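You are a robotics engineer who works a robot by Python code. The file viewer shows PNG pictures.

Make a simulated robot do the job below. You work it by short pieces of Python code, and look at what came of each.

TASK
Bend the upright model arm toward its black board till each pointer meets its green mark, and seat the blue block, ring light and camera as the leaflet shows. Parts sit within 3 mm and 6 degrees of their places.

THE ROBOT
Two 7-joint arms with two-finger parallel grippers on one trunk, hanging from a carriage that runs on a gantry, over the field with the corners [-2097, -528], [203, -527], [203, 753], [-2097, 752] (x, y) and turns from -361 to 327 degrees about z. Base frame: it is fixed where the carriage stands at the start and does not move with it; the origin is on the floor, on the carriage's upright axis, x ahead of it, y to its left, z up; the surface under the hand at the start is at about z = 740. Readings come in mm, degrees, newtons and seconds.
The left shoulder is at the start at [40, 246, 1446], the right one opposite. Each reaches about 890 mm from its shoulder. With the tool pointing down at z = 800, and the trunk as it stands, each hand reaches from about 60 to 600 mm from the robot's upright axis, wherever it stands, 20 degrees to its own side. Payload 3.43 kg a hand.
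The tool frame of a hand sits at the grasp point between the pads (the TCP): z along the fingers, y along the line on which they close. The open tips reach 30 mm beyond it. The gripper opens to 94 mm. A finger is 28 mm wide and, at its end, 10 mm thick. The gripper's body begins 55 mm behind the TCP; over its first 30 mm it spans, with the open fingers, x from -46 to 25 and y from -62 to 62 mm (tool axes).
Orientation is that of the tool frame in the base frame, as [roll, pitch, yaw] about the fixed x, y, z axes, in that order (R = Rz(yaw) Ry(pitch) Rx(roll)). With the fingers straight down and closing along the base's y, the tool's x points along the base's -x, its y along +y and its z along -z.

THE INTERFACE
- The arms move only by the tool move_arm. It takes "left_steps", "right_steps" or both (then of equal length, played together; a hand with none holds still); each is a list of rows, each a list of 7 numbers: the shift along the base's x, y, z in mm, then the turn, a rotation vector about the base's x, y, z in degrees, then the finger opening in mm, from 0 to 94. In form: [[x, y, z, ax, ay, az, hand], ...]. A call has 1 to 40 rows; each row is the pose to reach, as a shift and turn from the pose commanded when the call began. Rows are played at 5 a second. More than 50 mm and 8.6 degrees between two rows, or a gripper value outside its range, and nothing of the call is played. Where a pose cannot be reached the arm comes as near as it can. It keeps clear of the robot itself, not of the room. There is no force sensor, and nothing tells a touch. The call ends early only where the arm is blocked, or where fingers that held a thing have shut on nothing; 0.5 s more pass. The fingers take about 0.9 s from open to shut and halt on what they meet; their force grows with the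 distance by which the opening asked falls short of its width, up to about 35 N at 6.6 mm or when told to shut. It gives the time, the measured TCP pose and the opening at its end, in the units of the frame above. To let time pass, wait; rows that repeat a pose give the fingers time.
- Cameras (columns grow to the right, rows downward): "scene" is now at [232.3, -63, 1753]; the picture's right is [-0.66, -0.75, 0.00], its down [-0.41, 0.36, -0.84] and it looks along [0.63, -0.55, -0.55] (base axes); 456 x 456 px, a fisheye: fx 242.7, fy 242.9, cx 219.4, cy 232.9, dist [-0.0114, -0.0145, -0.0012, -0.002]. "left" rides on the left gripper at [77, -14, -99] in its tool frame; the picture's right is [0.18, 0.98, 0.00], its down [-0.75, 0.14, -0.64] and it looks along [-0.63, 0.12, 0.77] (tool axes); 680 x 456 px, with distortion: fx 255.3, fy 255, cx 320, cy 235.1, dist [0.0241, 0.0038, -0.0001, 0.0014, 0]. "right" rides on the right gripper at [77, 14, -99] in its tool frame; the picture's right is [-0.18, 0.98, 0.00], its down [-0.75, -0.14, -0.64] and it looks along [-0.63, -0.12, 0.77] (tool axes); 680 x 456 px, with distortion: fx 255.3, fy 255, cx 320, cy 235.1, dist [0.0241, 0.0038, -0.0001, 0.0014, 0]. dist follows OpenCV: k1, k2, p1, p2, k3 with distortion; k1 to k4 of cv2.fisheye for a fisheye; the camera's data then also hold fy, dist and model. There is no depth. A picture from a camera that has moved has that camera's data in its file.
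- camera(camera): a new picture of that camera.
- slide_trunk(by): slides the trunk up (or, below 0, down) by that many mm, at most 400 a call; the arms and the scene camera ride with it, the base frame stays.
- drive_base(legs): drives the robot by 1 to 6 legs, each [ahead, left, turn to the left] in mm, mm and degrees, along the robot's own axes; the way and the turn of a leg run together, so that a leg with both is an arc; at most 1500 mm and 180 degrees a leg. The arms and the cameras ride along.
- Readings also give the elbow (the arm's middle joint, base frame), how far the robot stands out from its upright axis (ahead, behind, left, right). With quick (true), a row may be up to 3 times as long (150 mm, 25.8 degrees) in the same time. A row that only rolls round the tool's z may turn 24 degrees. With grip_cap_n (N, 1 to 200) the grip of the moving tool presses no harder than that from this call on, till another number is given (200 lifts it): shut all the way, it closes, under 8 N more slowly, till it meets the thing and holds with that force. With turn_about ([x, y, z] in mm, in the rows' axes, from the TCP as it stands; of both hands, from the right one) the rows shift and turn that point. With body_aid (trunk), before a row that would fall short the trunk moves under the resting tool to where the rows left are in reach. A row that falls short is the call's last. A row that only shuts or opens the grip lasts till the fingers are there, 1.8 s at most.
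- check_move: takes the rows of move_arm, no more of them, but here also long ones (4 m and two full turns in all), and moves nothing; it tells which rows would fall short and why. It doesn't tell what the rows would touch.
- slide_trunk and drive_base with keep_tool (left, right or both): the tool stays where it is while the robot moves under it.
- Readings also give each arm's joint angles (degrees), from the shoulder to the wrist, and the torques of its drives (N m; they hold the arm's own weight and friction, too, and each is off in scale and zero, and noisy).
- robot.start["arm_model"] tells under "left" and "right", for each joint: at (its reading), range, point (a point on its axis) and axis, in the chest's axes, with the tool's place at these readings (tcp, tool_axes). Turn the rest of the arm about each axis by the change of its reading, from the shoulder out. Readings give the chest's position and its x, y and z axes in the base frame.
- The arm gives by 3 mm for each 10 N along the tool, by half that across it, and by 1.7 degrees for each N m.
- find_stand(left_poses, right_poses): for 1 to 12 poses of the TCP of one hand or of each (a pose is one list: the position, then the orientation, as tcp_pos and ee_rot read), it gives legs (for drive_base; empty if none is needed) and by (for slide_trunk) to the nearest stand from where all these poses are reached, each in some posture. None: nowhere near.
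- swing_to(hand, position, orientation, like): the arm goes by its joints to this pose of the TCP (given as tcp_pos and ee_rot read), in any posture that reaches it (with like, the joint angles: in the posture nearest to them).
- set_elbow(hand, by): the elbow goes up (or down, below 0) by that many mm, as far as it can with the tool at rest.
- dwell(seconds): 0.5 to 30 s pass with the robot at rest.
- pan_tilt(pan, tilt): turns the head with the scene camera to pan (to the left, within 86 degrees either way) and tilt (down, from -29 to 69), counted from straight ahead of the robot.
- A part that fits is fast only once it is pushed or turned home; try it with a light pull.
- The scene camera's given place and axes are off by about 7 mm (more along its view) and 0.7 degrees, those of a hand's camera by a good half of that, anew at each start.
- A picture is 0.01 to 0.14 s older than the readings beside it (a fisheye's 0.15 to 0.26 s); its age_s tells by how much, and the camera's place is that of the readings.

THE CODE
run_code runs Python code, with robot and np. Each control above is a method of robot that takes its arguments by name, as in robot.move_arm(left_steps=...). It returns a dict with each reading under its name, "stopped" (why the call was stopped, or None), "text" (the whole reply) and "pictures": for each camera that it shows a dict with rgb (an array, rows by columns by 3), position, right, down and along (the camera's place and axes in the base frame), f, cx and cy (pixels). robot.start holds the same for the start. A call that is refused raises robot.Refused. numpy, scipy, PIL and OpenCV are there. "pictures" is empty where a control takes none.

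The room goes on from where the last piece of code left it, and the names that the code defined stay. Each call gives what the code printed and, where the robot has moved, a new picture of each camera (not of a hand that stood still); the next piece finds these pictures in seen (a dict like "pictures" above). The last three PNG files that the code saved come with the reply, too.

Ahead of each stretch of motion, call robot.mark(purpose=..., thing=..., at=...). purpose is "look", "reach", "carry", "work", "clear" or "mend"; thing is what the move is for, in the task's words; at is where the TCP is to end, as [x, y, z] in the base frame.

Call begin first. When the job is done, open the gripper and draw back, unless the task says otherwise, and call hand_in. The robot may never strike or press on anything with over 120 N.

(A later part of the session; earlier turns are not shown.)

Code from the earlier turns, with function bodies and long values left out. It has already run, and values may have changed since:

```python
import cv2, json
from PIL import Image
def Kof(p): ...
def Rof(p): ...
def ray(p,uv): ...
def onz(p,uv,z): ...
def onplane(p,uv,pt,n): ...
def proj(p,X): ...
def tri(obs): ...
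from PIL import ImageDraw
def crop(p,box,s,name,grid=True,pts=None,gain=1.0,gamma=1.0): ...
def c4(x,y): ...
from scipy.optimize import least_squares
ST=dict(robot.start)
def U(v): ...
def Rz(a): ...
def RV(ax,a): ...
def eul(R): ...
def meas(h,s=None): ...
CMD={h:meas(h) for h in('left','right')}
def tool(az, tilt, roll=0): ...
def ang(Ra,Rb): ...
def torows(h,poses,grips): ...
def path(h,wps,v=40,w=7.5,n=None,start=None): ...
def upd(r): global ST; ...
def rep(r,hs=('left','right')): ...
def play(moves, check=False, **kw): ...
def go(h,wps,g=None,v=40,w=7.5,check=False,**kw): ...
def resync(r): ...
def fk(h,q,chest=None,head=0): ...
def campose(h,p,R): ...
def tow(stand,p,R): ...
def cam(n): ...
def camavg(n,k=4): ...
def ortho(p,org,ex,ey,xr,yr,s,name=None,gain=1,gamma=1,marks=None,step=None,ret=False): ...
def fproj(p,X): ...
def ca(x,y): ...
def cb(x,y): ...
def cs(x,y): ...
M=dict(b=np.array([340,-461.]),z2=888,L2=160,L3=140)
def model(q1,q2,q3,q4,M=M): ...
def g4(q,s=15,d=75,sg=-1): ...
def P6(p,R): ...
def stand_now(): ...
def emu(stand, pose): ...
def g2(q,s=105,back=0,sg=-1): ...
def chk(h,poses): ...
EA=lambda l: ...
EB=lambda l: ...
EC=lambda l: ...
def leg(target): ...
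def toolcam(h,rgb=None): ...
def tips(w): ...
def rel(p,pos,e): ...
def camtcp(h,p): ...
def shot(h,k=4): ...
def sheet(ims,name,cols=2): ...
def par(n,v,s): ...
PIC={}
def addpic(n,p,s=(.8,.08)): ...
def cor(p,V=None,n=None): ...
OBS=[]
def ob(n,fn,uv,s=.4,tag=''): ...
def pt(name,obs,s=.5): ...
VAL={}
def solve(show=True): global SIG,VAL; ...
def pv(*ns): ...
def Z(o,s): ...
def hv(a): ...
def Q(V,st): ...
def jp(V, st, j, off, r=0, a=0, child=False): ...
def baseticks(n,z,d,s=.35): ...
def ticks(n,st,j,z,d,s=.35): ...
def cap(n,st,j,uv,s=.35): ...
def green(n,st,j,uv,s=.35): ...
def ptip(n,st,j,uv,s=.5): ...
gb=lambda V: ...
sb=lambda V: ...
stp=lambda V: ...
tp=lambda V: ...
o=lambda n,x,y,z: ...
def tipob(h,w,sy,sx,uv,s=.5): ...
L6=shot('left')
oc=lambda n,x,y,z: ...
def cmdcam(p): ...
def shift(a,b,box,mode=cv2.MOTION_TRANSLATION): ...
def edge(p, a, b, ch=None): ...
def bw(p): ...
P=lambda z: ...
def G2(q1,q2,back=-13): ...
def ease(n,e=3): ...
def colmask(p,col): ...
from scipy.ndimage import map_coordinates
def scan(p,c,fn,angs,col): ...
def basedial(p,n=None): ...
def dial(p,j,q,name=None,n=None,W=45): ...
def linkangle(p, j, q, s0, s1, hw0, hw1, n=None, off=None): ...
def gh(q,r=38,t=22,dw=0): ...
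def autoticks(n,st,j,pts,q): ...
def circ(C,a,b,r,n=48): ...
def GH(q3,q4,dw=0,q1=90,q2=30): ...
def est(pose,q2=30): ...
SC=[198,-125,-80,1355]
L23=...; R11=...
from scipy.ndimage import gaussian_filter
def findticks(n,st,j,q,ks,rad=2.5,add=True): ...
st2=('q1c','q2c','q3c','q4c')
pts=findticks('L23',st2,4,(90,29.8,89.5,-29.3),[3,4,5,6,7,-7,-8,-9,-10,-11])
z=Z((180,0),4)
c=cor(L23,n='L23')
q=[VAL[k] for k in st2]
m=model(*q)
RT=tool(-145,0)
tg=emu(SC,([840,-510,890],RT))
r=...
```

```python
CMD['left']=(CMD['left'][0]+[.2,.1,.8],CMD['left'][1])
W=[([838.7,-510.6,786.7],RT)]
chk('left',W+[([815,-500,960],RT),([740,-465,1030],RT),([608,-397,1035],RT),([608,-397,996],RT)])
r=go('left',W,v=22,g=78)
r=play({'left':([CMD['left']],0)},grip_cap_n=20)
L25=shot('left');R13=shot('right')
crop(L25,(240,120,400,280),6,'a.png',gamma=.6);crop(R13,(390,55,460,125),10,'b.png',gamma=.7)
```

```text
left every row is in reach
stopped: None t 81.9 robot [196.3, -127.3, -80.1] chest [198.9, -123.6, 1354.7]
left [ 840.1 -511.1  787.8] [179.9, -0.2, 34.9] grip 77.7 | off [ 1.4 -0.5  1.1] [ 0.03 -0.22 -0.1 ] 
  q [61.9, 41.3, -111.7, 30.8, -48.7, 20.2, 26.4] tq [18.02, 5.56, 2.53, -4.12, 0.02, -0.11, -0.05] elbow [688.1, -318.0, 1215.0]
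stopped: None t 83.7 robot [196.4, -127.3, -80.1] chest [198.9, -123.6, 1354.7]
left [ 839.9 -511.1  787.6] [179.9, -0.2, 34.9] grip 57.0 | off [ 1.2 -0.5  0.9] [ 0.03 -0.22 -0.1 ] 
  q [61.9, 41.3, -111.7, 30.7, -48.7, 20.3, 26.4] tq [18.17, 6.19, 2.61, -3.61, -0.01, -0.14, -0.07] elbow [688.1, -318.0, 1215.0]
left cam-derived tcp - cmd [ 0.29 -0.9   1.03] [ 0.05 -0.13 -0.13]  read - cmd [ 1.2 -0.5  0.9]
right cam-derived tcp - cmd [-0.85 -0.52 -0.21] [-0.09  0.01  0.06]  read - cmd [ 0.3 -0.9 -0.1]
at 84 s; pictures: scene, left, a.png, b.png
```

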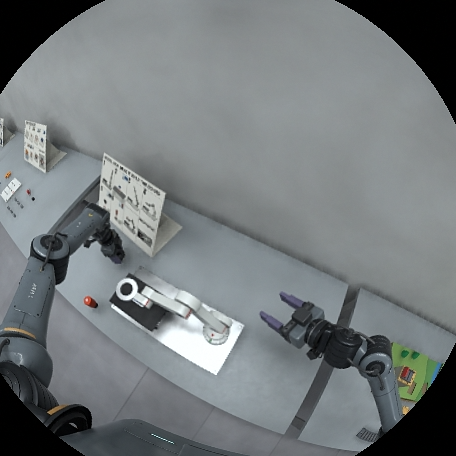

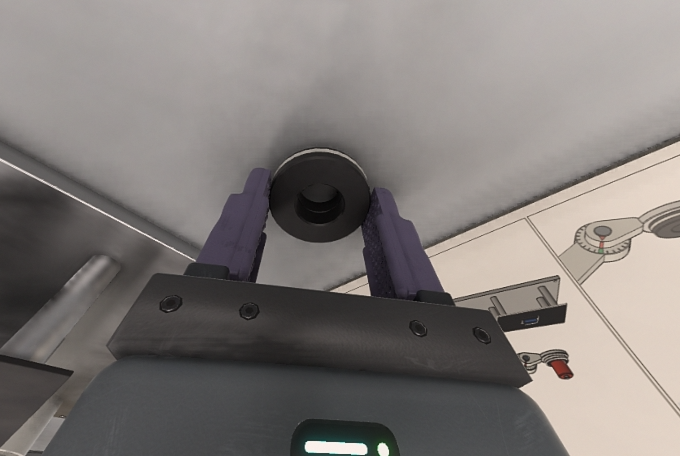

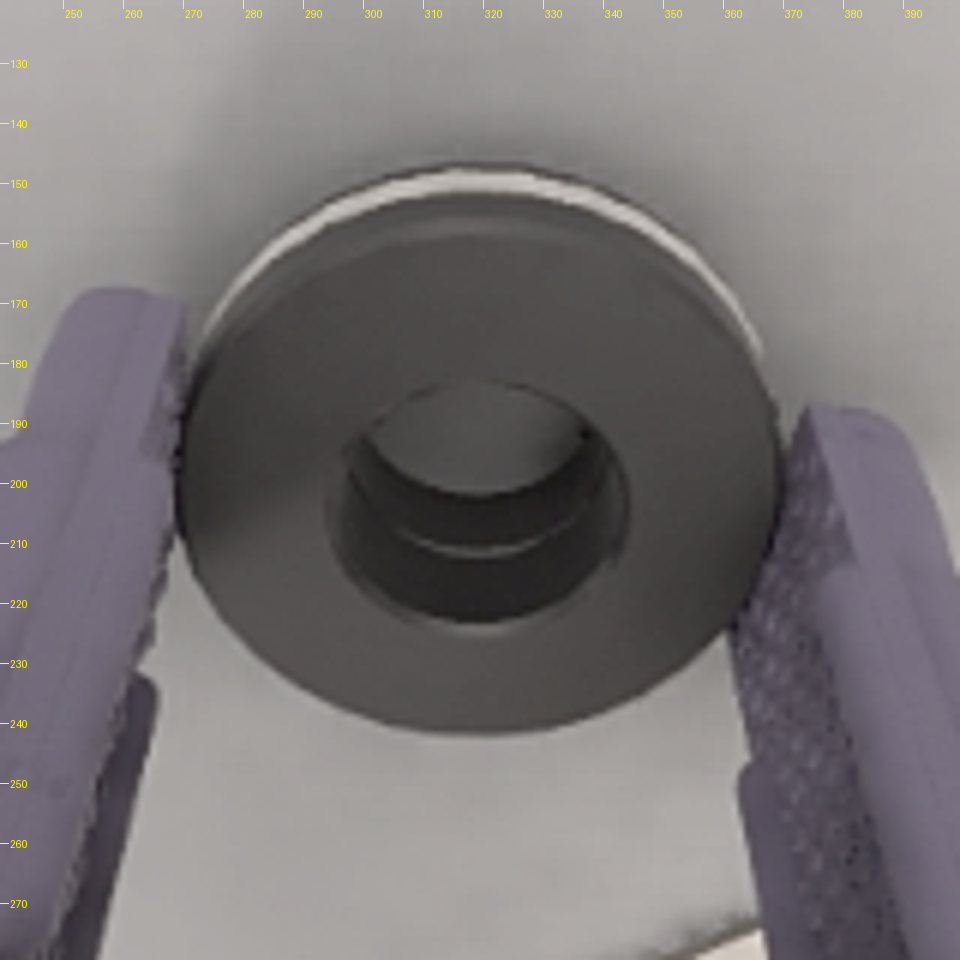

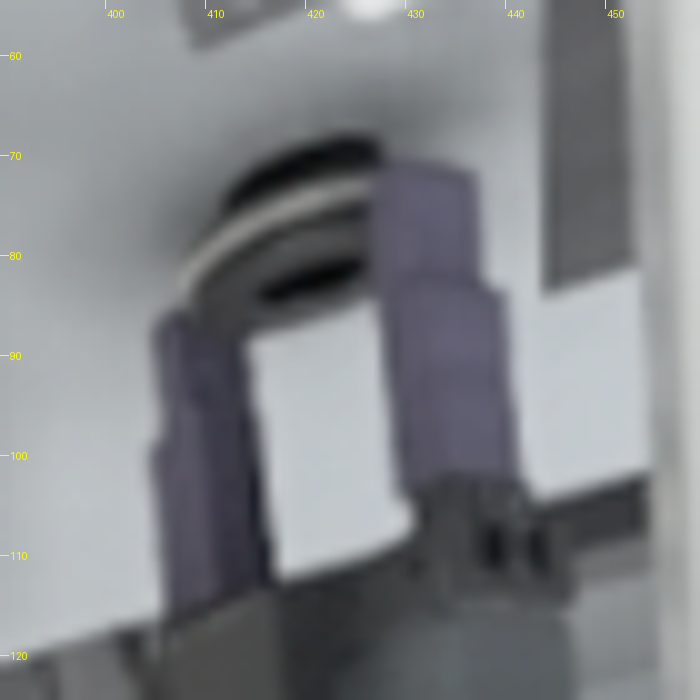

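```python
robot.mark(purpose="carry",thing="ring light",at=[608,-397,999])
W=[([828,-505,890],RT),([735,-460,1026],RT),([608.3,-397,1038],RT)]
r=go('left',W,v=35,check=True)
if 'every row' in r['text']:
    r=go('left',W,v=35)
    L26=shot('left');crop(L26,(240,90,420,260),6,'a.png',gamma=.7)
```

```text
every row is in reach
stopped: None t 87.4 robot [196.4, -127.3, -80.1] chest [198.8, -123.6, 1354.6]
left [ 608.4 -397.  1037.6] [179.9, -0.2, 34.9] grip 57.0 | off [ 0.1  0.  -0.4] [ 0.03 -0.22 -0.1 ] 
  q [89.4, 75.8, -99.5, 128.4, -82.2, -6.5, 77.1] tq [10.89, -0.57, 7.47, 0.51, -0.16, -0.08, 0.07] elbow [786.7, -179.7, 1346.6]
left cam-derived tcp - cmd [ 1.09 -0.72  0.49] [ 0.01 -0.11 -0.19]  read - cmd [ 0.1  0.  -0.4]
at 87 s; pictures: scene, left, a.png
```

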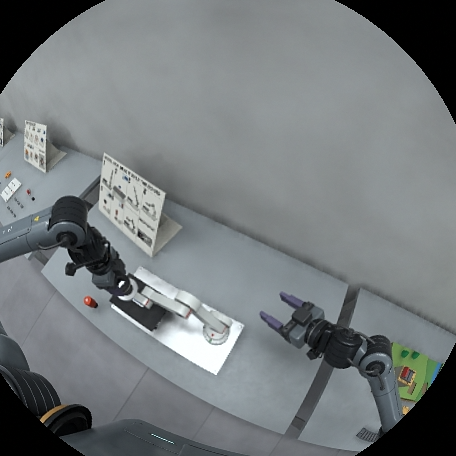

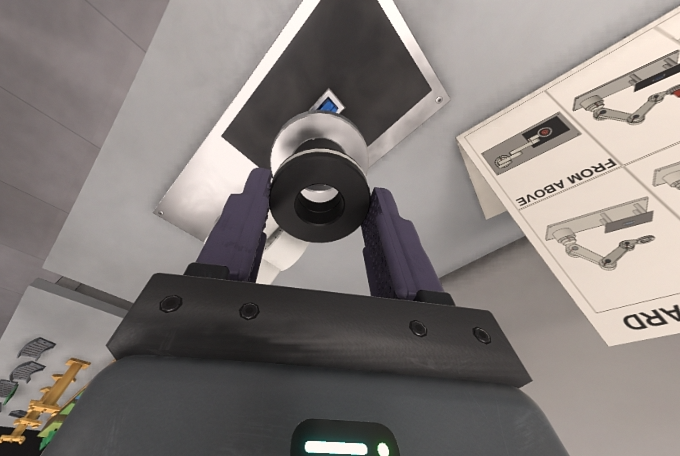

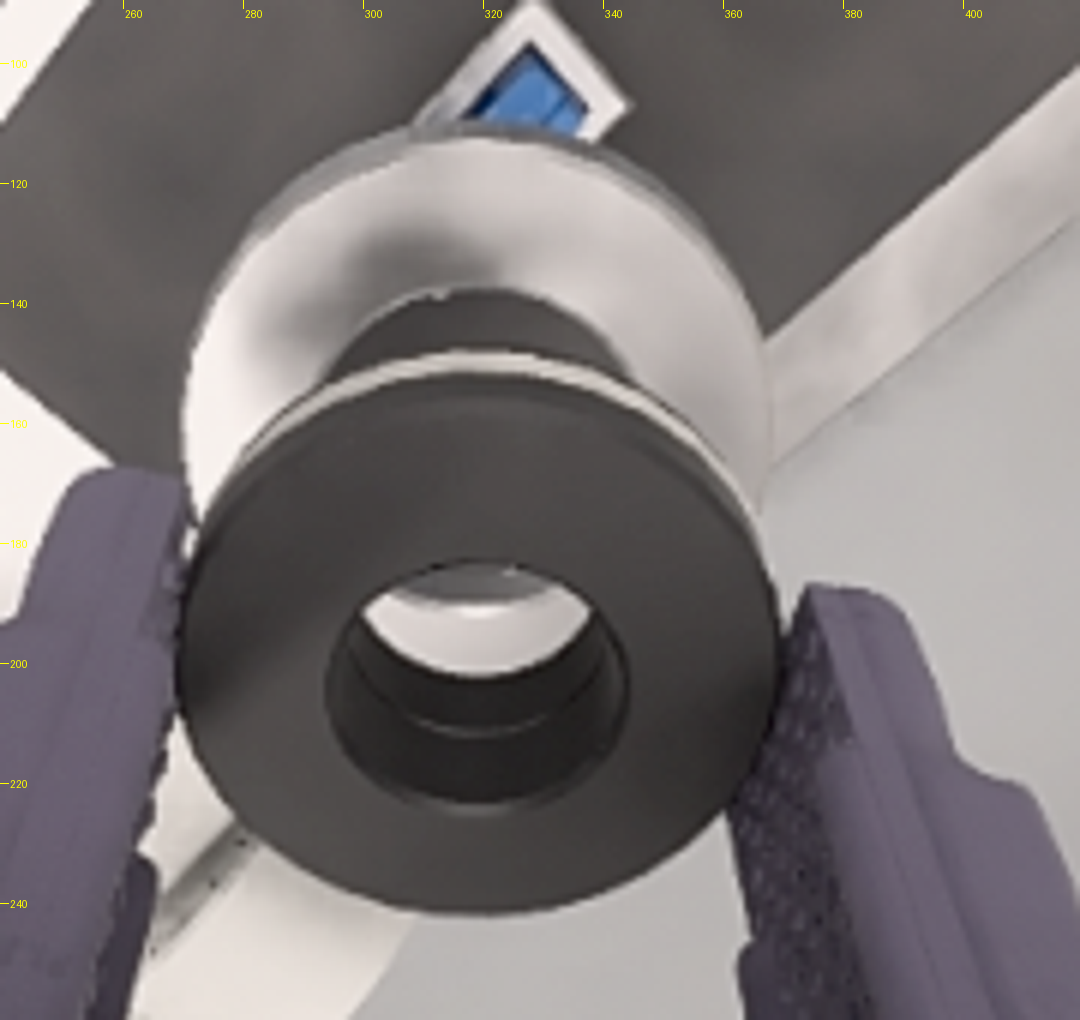

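```python
def fitcirc(p,c,C,r,angs,W=2.5,rfix=None):
    C=np.array(C,float)
    for it in range(3):
        P=np.array([onz(c,edge(p,*fproj(c,[C+(r-W)*hv(a),C+(r+W)*hv(a)]),ch=lambda a:np.sqrt(a.mean(2))),C[2])[:2] for a in angs])
        s=least_squares(lambda x:np.hypot(*(P-x[:2]).T)-(rfix or x[2]),[C[0],C[1],r],loss='cauchy',f_scale=.2)
        C[:2]=s.x[:2];r=rfix or s.x[2];W=max(1.2,W*.6)
    return C.round(2),round(float(r),2),round(float(np.median(np.abs(s.fun))),2)
c=cor(L26);t,_=camtcp('left',L26);print('tcp',t)
zr_=t[2]-22.8
print('ring outer',fitcirc(L26,c,[t[0],t[1],zr_-1],29,np.arange(150,285,4)))
print('ring hole',fitcirc(L26,c,[t[0],t[1],zr_],14.5,np.arange(0,360,5),1.5))
print('holder outer',fitcirc(L26,c,[608,-397,963.5],36,np.r_[np.arange(-75,-35,3),np.arange(90,135,3)]))
print('holder hole',fitcirc(L26,c,[608,-397,964],22,np.r_[np.arange(-20,80,4),np.arange(190,225,2)]))
sheet([ortho(c,[0,0,z],[1,0,0],[0,1,0],(565,655),(-440,-352),7.5,gamma=.6,ret=True,step=5,marks=np.r_[circ(t,hv(0),hv(90),r1)[:,:2],circ(t,hv(0),hv(90),r2)[:,:2]]) for z,r1,r2 in((zr_,14.5,29),(964,22,36))],'a.png')
```

```text
tcp [ 609.39 -397.72 1038.49]
ring outer (array([ 609.02, -398.12, 1014.69]), 29.04, 0.05)
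ring hole (array([ 608.82, -398.51, 1015.69]), 14.41, 0.15)
holder outer (array([ 608.27, -398.41,  963.5 ]), 35.13, 0.1)
holder hole (array([ 609.24, -398.23,  964.  ]), 20.34, 0.15)
at 87 s; pictures: a.png
```

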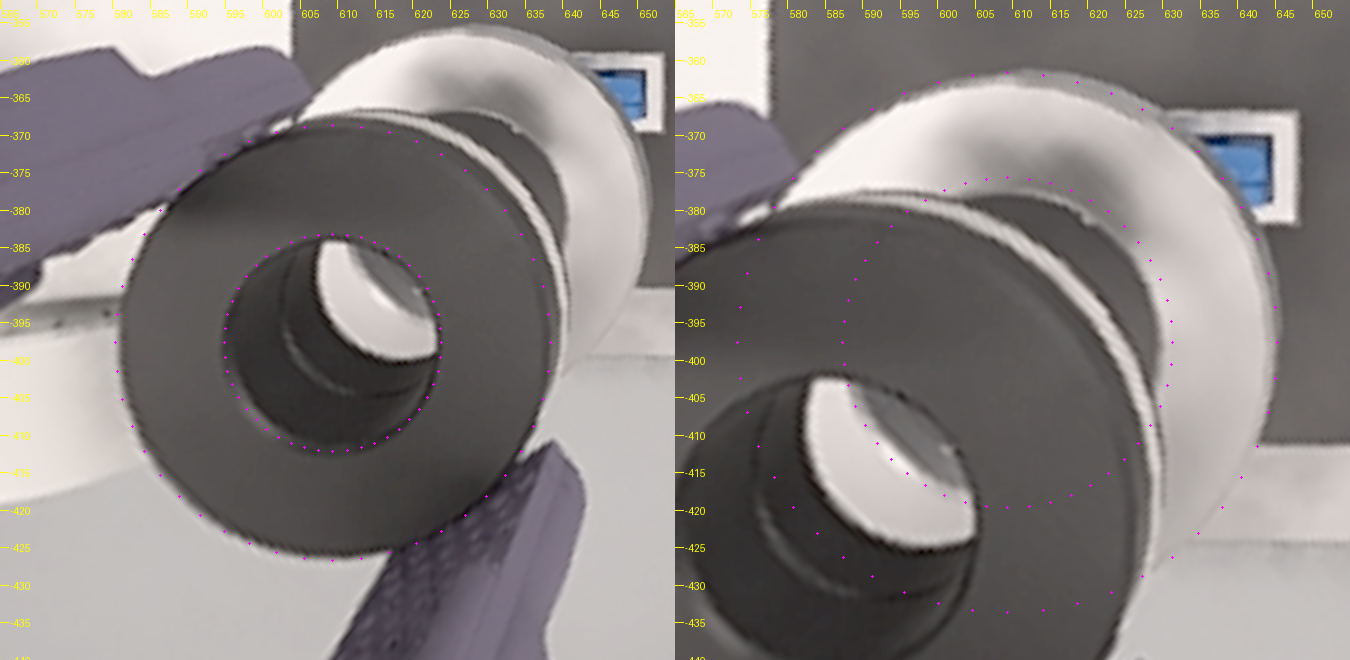

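```python
def state(p,zring=22.8):
    c=cor(cmdcam(p));t=p['cmd'][0]
    print('ring outer',fitcirc(p,c,[t[0],t[1],t[2]-zring-1],29,np.arange(150,285,4)))
r=go('left',[([608.0,-397.1,1007],RT)],v=7)
L27=shot('left');state(L26);state(L27)
sheet([ortho(cor(cmdcam(p)),[0,0,963.8],[1,0,0],[0,1,0],(565,655),(-440,-352),7.5,gamma=.6,ret=True,step=5,marks=circ([607.3,-397.7,0],hv(0),hv(90),35)[:,:2]) for p in(L26,L27)],'a.png')
```

```text
stopped: None t 89.1 robot [196.4, -127.3, -80.1] chest [198.8, -123.6, 1354.6]
left [ 608.5 -396.6 1008.3] [179.9, -0.2, 34.8] grip 57.0 | off [0.5 0.5 1.3] [ 0.03 -0.22 -0.2 ] 
  q [85.3, 74.7, -101.3, 126.1, -77.9, -10.3, 75.2] tq [10.99, 0.68, 7.08, 0.94, -0.03, -0.16, 0.02] elbow [783.3, -183.5, 1340.1]
left cam-derived tcp - cmd [-0.41  0.46  1.66] [-0.09 -0.13 -0.23]  read - cmd [0.5 0.5 1.3]
ring outer (array([ 607.83, -397.42, 1014.2 ]), 29.03, 0.05)
ring outer (array([ 607.61, -397.49,  983.2 ]), 29.06, 0.06)
at 89 s; pictures: scene, left, a.png
```

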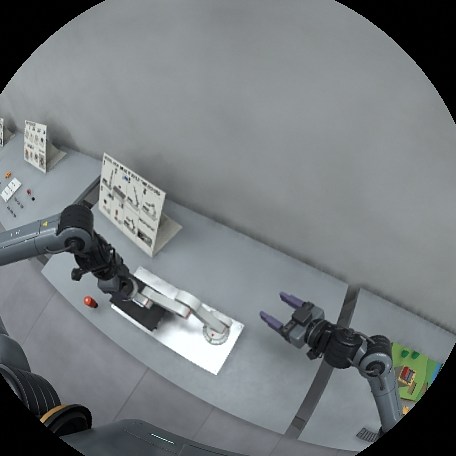

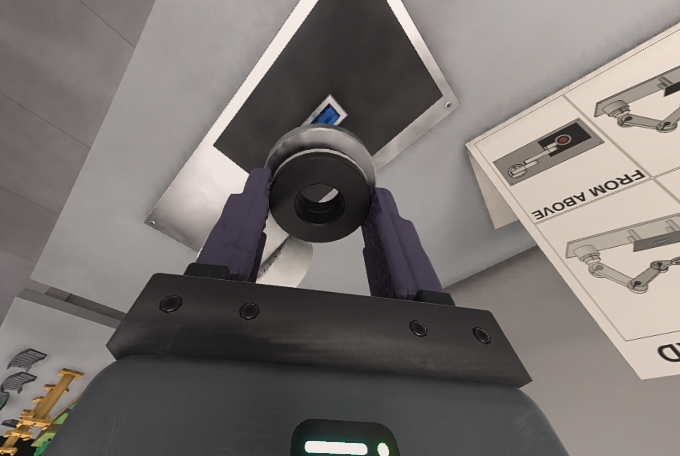

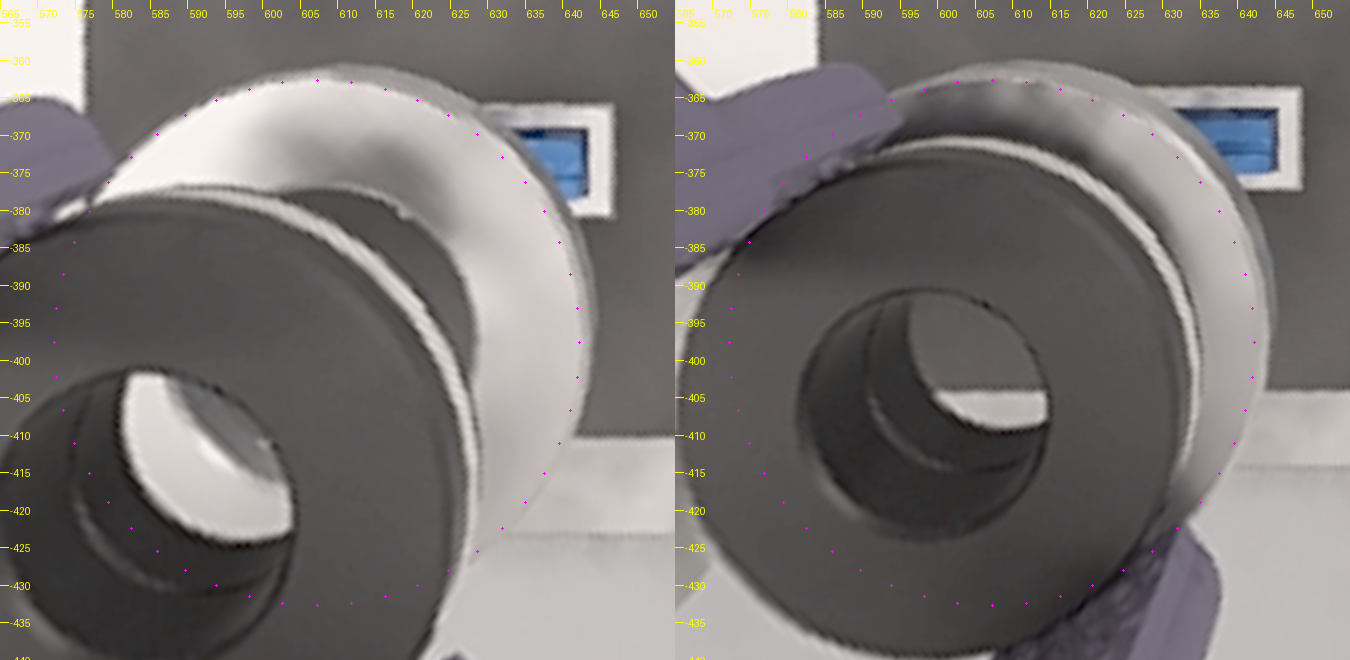

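```python
r=go('left',[([608.1,-397.1,997],RT)],v=3)
L28=shot('left');state(L28)
sheet([ortho(cor(cmdcam(p)),[0,0,963.8],[1,0,0],[0,1,0],(565,655),(-440,-352),7.5,gamma=.6,ret=True,step=5,marks=circ([607.3,-397.7,0],hv(0),hv(90),35)[:,:2]) for p in(L27,L28)],'a.png')
```

```text
stopped: None t 90.5 robot [196.3, -127.3, -80.1] chest [200.1, -125.0, 1354.0]
left [ 607.8 -397.5  999.2] [180.0, -0.2, 34.8] grip 57.0 | off [-0.3 -0.4  2.2] [ 0.11 -0.16 -0.2 ] 
  q [84.2, 74.5, -101.7, 125.3, -76.7, -11.2, 74.6] tq [9.79, 0.67, 6.43, 0.53, -0.1, -0.46, 0.08] elbow [781.4, -185.1, 1334.8]
left cam-derived tcp - cmd [-0.71  0.79  3.66] [-0.03  0.03 -0.15]  read - cmd [-0.3 -0.4  2.2]
ring outer (array([ 607.68, -397.44,  973.2 ]), 29.13, 0.05)
at 90 s; pictures: scene, left, a.png
```

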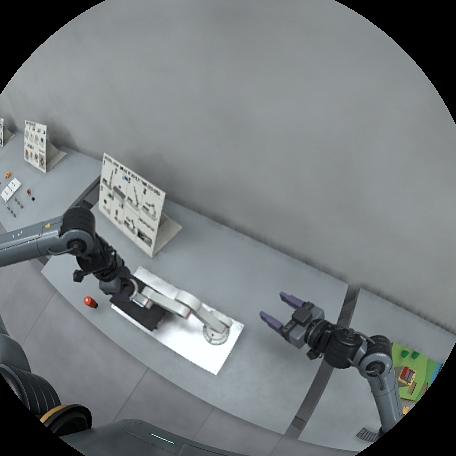

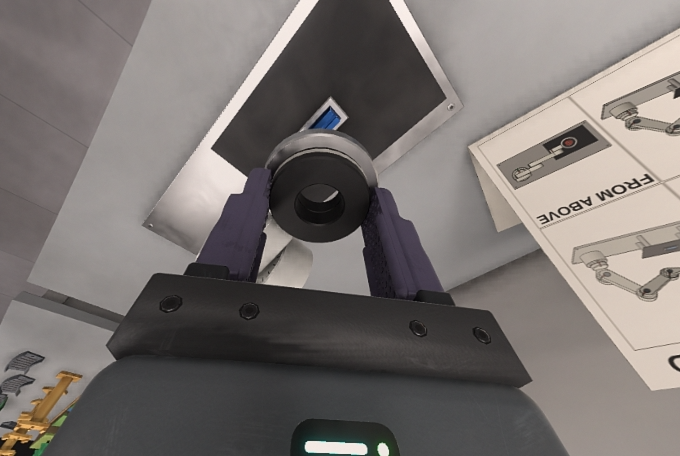

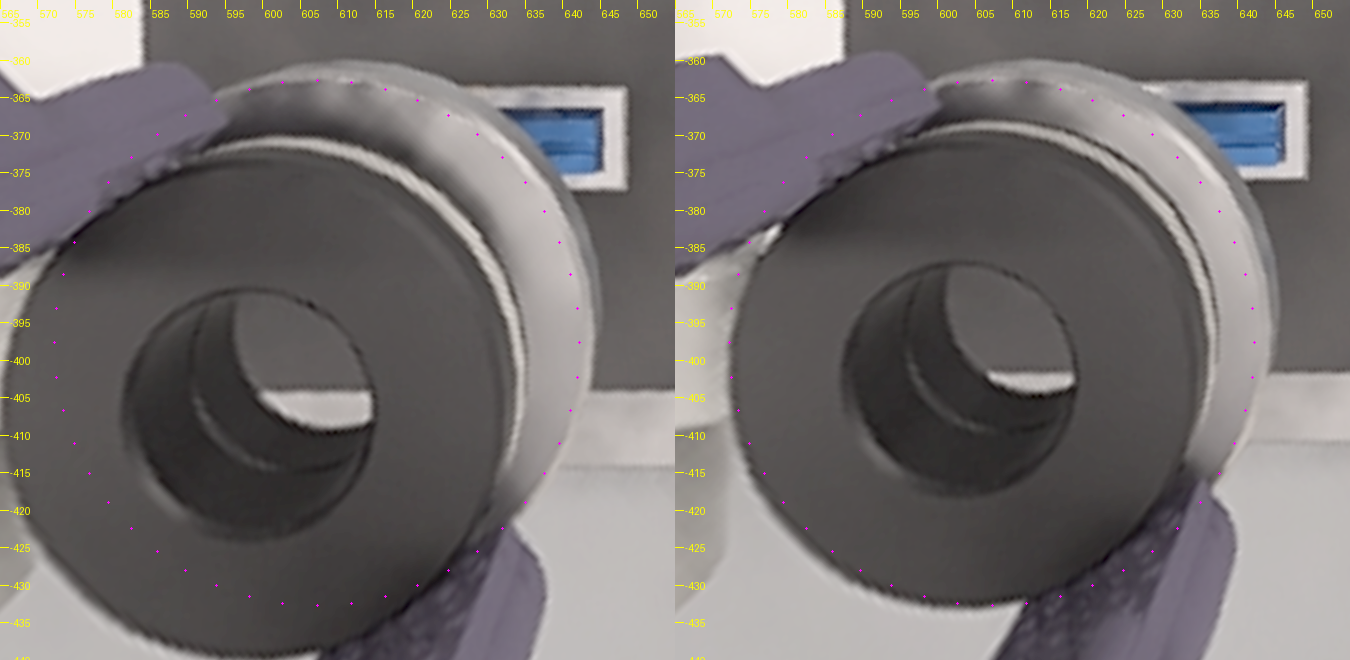

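```python
def cyl(p,c,C,r,a0,a1,z0,z1,s=14,gamma=.55):
    A=np.arange(a0,a1,np.degrees(1/s/r));Zs=np.arange(z1,z0,-1/s);AA,ZZ=np.meshgrid(np.radians(A),Zs)
    P=np.stack([C[0]+r*np.cos(AA),C[1]+r*np.sin(AA),C[2]+ZZ],-1);uv=fproj(c,P.reshape(-1,3)).reshape(*AA.shape,2).astype(np.float32)
    a=cv2.remap(p['rgb'],uv[...,0],uv[...,1],cv2.INTER_CUBIC);im=Image.fromarray((255*(a/255.)**gamma).astype(np.uint8));d=ImageDraw.Draw(im)
    for z in range(int(z0),int(z1),2): v=(z1-z)*s;d.line([0,v,8,v],fill=(255,255,0));d.text((10,v-5),str(z),fill=(255,255,0))
    return im
c6=cor(L6,n='L6');C6,r6,_=fitcirc(L6,c6,[840,-510,763.8],29,np.arange(-150,30,4));print(C6,r6);C6[2]+=1
c28=cor(L28);t,_=camtcp('left',L28);C28,r28,_=fitcirc(L28,c28,[t[0],t[1],t[2]-23.6],29,np.arange(150,285,4));print(C28,r28);C28[2]+=1
sheet([cyl(L6,c6,C6,r6,80,160,-26,4),cyl(L6,c6,C6,13.5,-140,20,-26,4),cyl(L28,c28,C28,29,-5,75,-26,4),cyl(L28,c28,C28,35,0,66,-26,4)],'a.png')
```

```text
[ 840.3  -511.31  763.8 ] 29.02
[ 607.07 -396.54  977.06] 29.12
at 90 s; pictures: a.png
```

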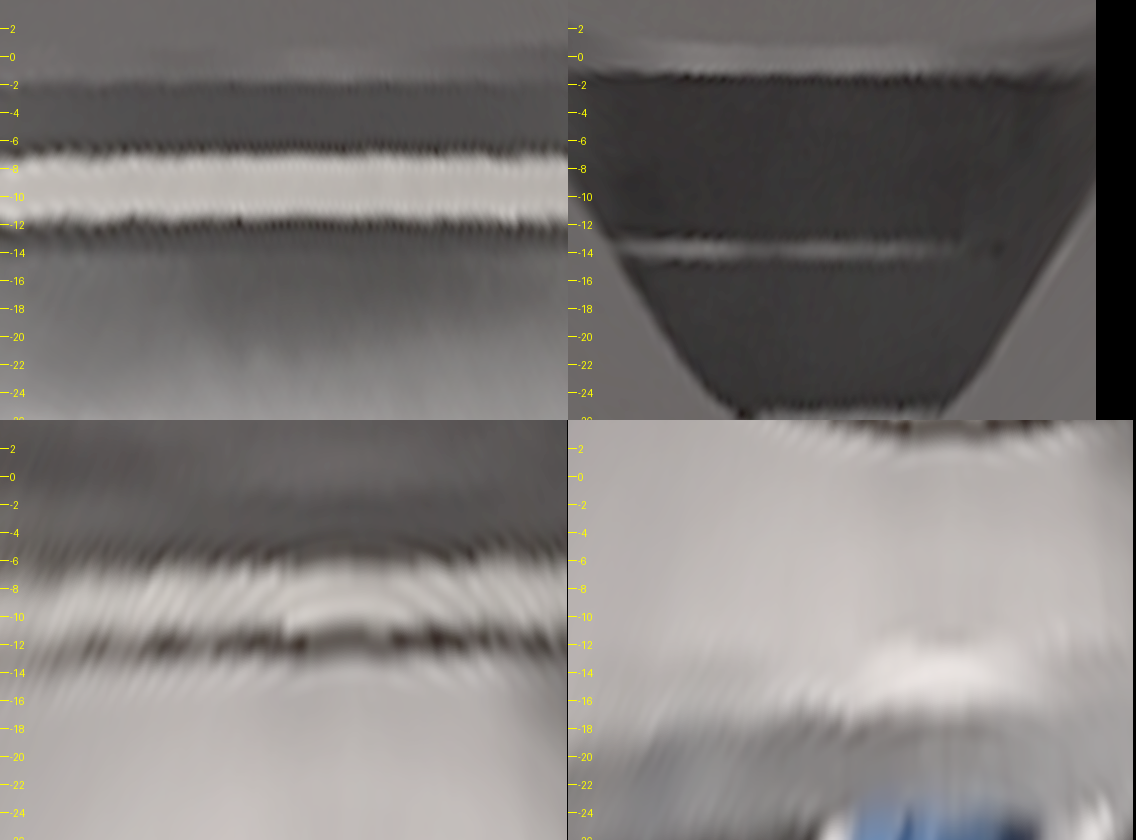

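```python
s=stand_now();SD=[*s[:3],s[3]+90]
chk('left',[emu(SD,p) for p in[([700,-340,1070],RT),([799,-279,890],RT),([799,-279,817],RT),([785,-288,950],RT),([700,-340,1070],RT),([608,-397,1085],RT),([608,-397,1028],RT),([608,-397,1085],RT),([720,-300,1100],RT)]])
robot.mark(purpose="clear",thing="ring light",at=[608,-397,1089])
r=play({'left':([(np.array([608.1,-397.1,998.3]),RT)]*4,74)})
print(ST['left_grip_width'])
if ST['left_grip_width']>70:
    r=robot.slide_trunk(by=90);resync(r)
    L29=shot('left');crop(L29,(250,70,410,220),6,'a.png',gamma=.6)
```

```text
left every row is in reach
stopped: None t 91.3 robot [196.4, -127.3, -80.1] chest [199.9, -124.9, 1353.8]
left [ 609.2 -396.8  998.5] [180.0, -0.2, 34.9] grip 73.7 | off [1.1 0.3 0.2] [ 0.11 -0.16 -0.1 ] 
  q [84.1, 74.5, -101.7, 125.2, -76.6, -11.3, 74.5] tq [11.15, 0.85, 7.28, 1.36, -0.11, -0.19, 0.03] elbow [781.6, -187.0, 1334.6]
73.7
stopped: None t 93.0 robot [196.3, -127.3, -80.1] chest [198.5, -125.5, 1444.0]
left [ 608.  -396.3 1088. ] [180.0, -0.2, 34.9] grip 73.7 | off [0. 0. 0.] [0. 0. 0.] 
  q [86.7, 74.3, -104.8, 125.3, -75.8, -11.0, 74.6] tq [11.67, 0.74, 6.96, 1.52, -0.13, -0.05, 0.04] elbow [782.2, -184.9, 1424.6]
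right [ 199.9 -535.7 1138.5] [-179.7, 56.3, 160.4] grip 62.5 | off [0. 0. 0.] [0. 0. 0.] 
  q [11.8, 45.0, -30.3, 128.9, -47.8, -24.1, 56.2] tq [10.91, 6.54, 6.15, 7.29, 1.31, 0.42, -0.14] elbow [-249.2, -322.9, 1204.1]
left cam-derived tcp - cmd [-0.02  0.01 -0.52] [-0.05  0.11 -0.01]  read - cmd [0. 0. 0.]
at 93 s; pictures: scene, right, left, a.png
```

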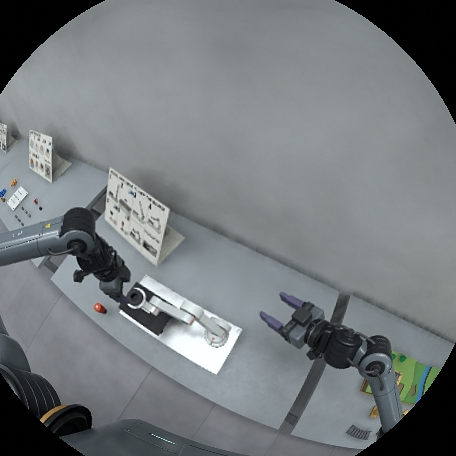

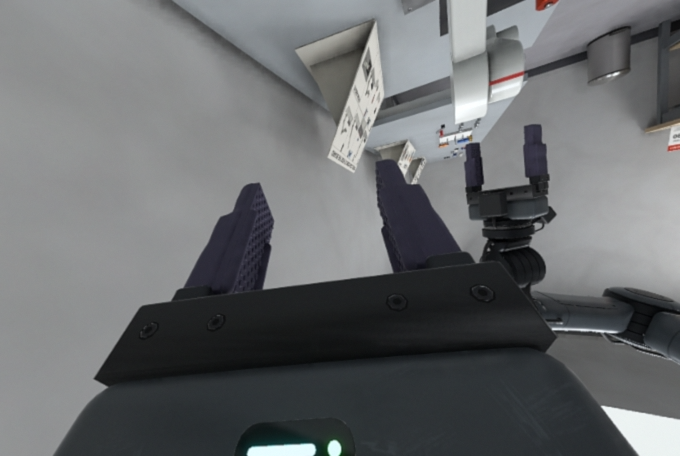

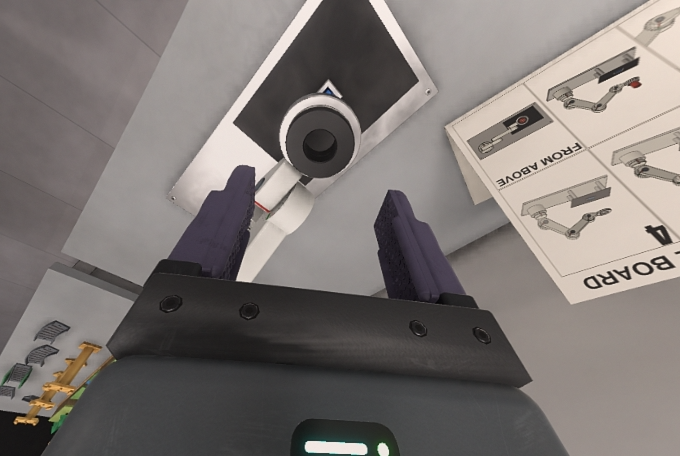

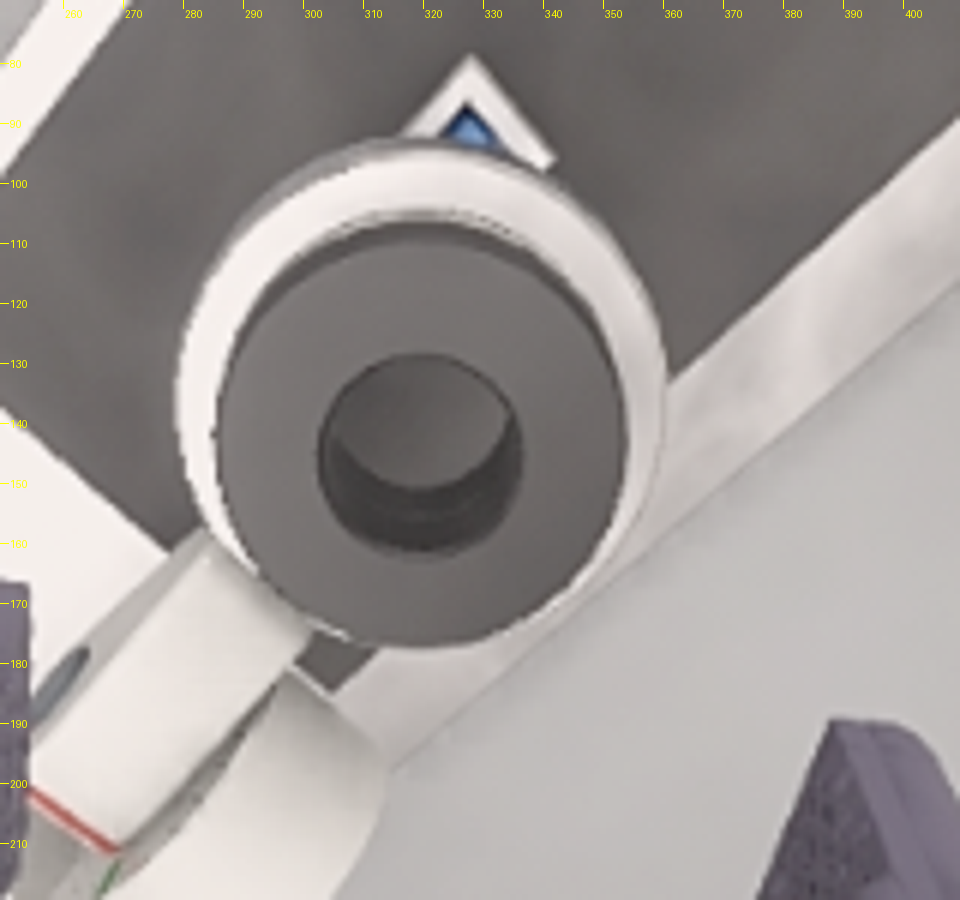

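```python
c=cor(cmdcam(L29))
print('ring',fitcirc(L29,c,[608,-397,976],29,np.arange(125,305,4)),'hole',fitcirc(L29,c,[608,-397,976.5],14,np.arange(0,360,5),1.5),'holder',fitcirc(L29,c,[608,-397,962.3],35,np.r_[np.arange(-75,-35,3),np.arange(90,150,3)]))
robot.mark(purpose="reach",thing="camera",at=[799,-279,817])
r=go('left',[([725,-325,1040],RT),([799,-278.5,885],RT)],g=62,v=38)
L30=shot('left');c=cor(L30);t,_=camtcp('left',L30);print(t)
crop(L30,(265,100,385,220),8,'a.png',gamma=.7)
ortho(c,[0,0,811],[1,0,0],[0,1,0],(770,835),(-305,-245),14,'b.png',step=5,marks=circ(t,hv(0),hv(90),17.5)[:,:2])
C=VAL['stud'].copy();C[2]=0
ims=[]
for n in('R11','L4','L5'):
    cc=cor(PIC[n],n=n);d=C-cc['position'];d[2]=0;ims.append(ortho(cc,C,np.cross(U(d),[0,0,1]),[0,0,1],(-28,28),(715,835),7,gamma=.6,ret=True,step=5))
sheet(ims,'c.png',3)
```

```text
ring (array([ 607.95, -396.77,  976.  ]), 28.66, 0.17) hole (array([ 608.23, -396.57,  976.5 ]), 14.47, 0.13) holder (array([ 607.36, -396.96,  962.3 ]), 35.24, 0.1)
stopped: None t 95.7 robot [196.4, -127.3, -80.1] chest [198.5, -125.5, 1443.9]
left [ 799.7 -278.7  886. ] [180.0, 0.1, 35.0] grip 60.7 | off [ 0.7 -0.2  1. ] [-0.06  0.08  0.  ] 
  q [66.4, 80.6, -124.8, 89.8, -31.8, -3.4, 33.6] tq [7.09, 6.89, 4.71, -0.07, 0.04, -0.28, 0.08] elbow [784.8, -129.7, 1394.3]
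left cam-derived tcp - cmd [-1.17 -0.22  0.16] [-0.14  0.13  0.06]  read - cmd [ 0.7 -0.2  1. ]
[ 797.83 -278.72  885.16]
at 96 s; pictures: scene, left, a.png, b.png, c.png
```

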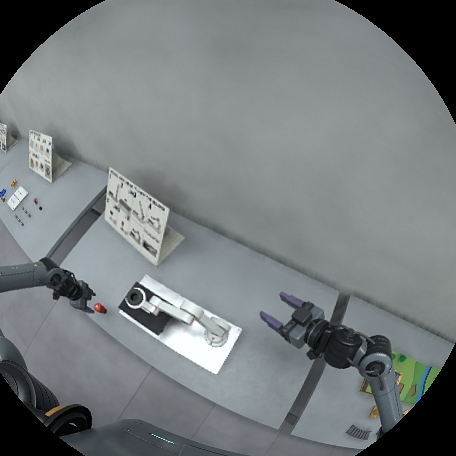

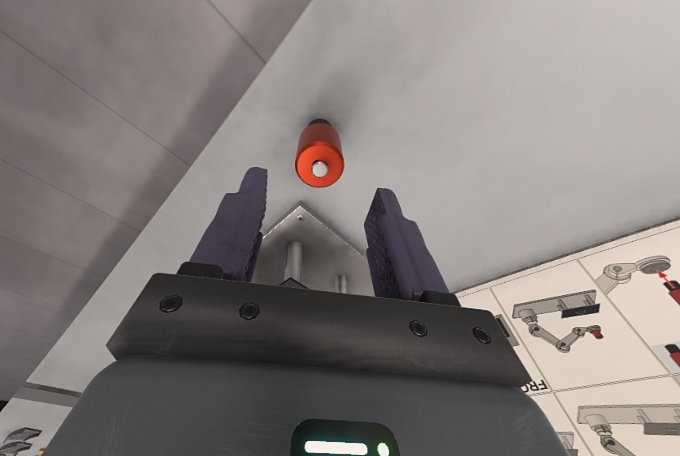

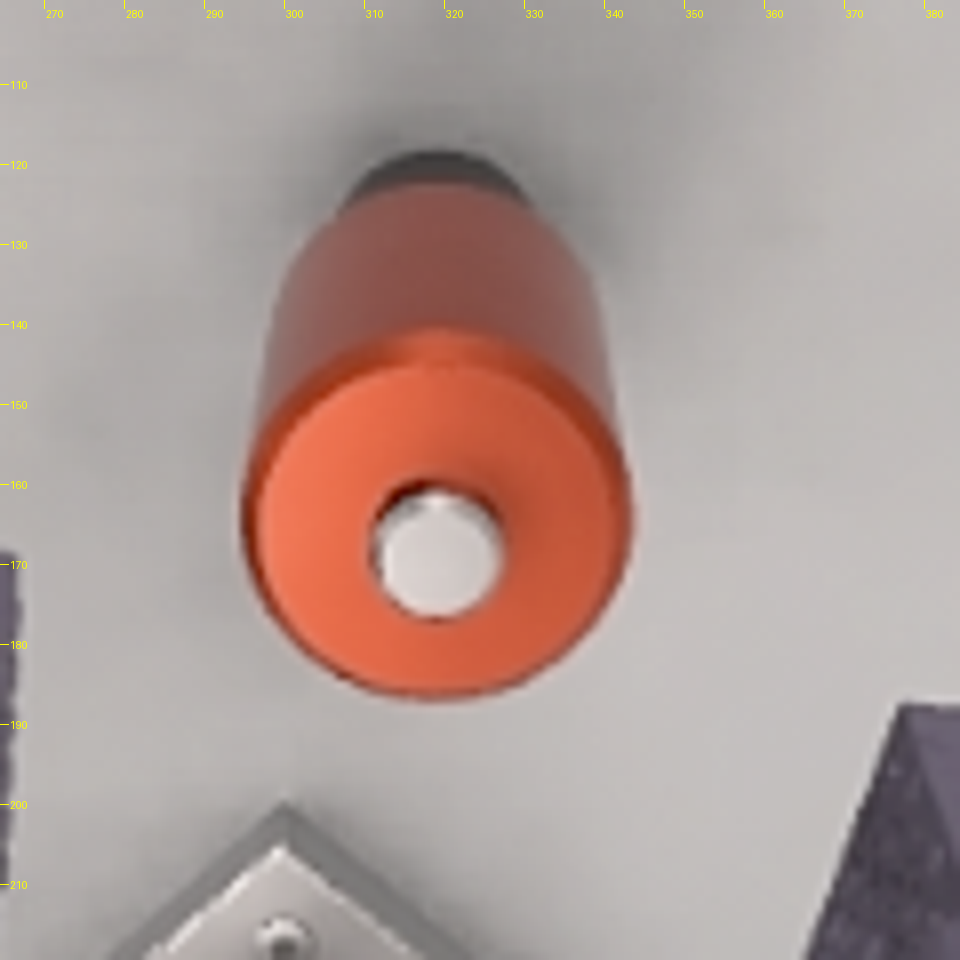

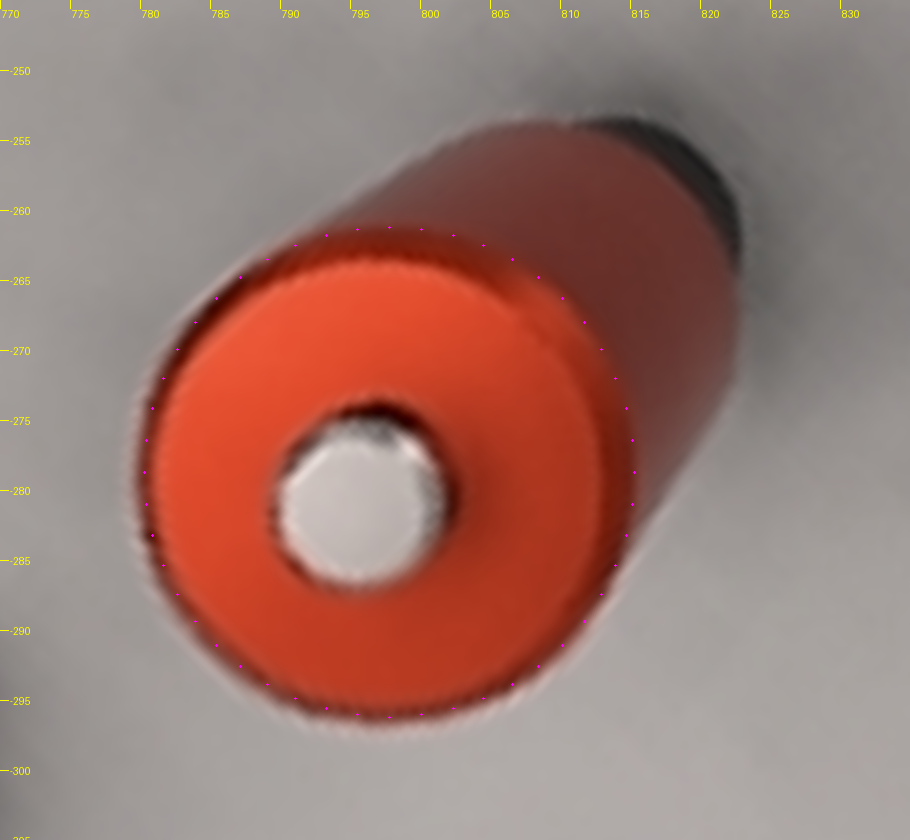

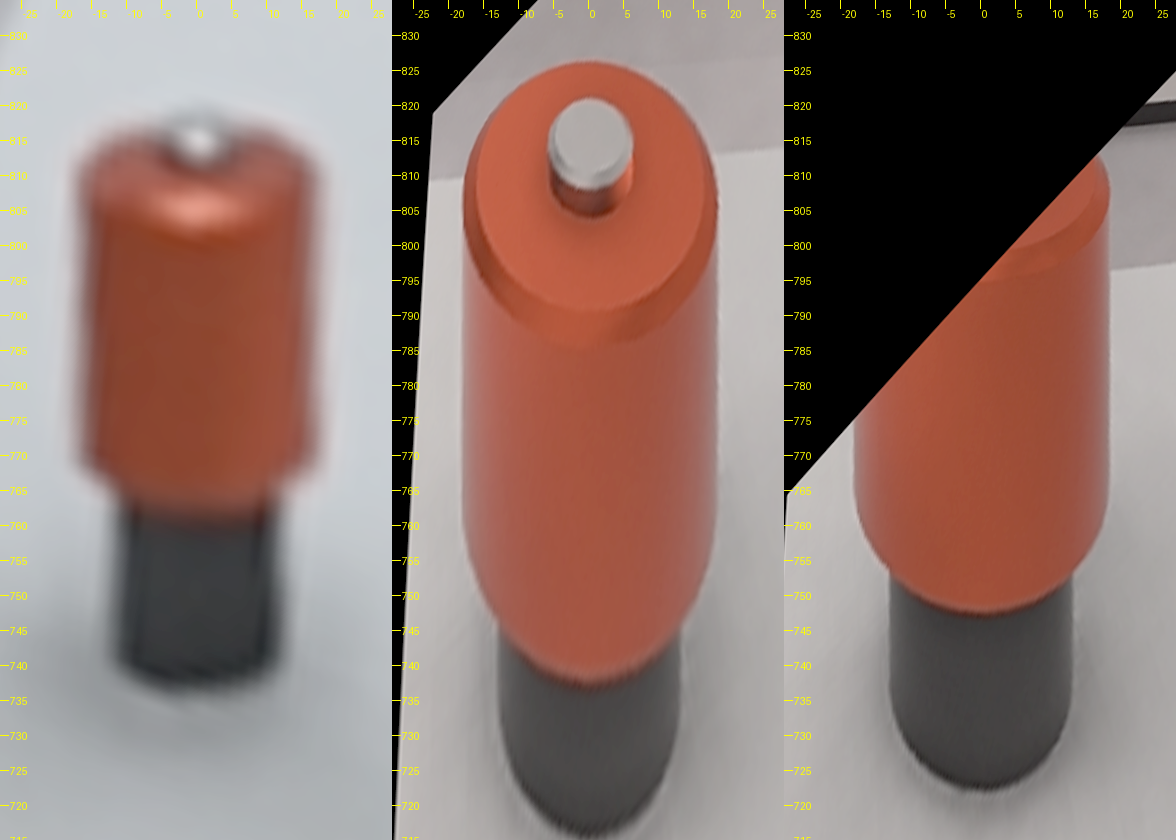

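```python
r=go('left',[([798.5,-279.0,816],RT)],v=20,g=54)
r=play({'left':([CMD['left']],0)},grip_cap_n=20)
L31=shot('left');crop(L31,(255,130,385,280),7,'a.png',gamma=.7)
```

```text
stopped: None t 97.1 robot [196.3, -127.3, -80.1] chest [198.5, -125.6, 1444.1]
left [ 799.4 -280.6  816.6] [180.0, 0.2, 35.0] grip 54.4 | off [ 0.9 -1.6  0.6] [-0.11  0.16  0.  ] 
  q [52.8, 69.8, -121.4, 76.8, -22.5, 0.3, 36.3] tq [8.94, 10.49, 3.04, -0.75, -0.11, -0.2, 0.0] elbow [768.5, -170.8, 1343.3]
stopped: None t 98.9 robot [196.4, -127.3, -80.1] chest [198.6, -125.5, 1444.1]
left [ 799.7 -280.5  816.9] [179.9, 0.2, 35.0] grip 35.3 | off [ 1.2 -1.5  0.9] [-0.2   0.11  0.  ] 
  q [52.8, 69.9, -121.3, 76.8, -22.5, 0.2, 36.3] tq [8.46, 10.29, 3.05, -1.04, -0.04, -0.13, -0.01] elbow [768.2, -170.9, 1345.5]
left cam-derived tcp - cmd [ 1.32 -0.62  0.62] [-0.09  0.14  0.06]  read - cmd [ 1.2 -1.5  0.9]
at 99 s; pictures: scene, left, a.png
```

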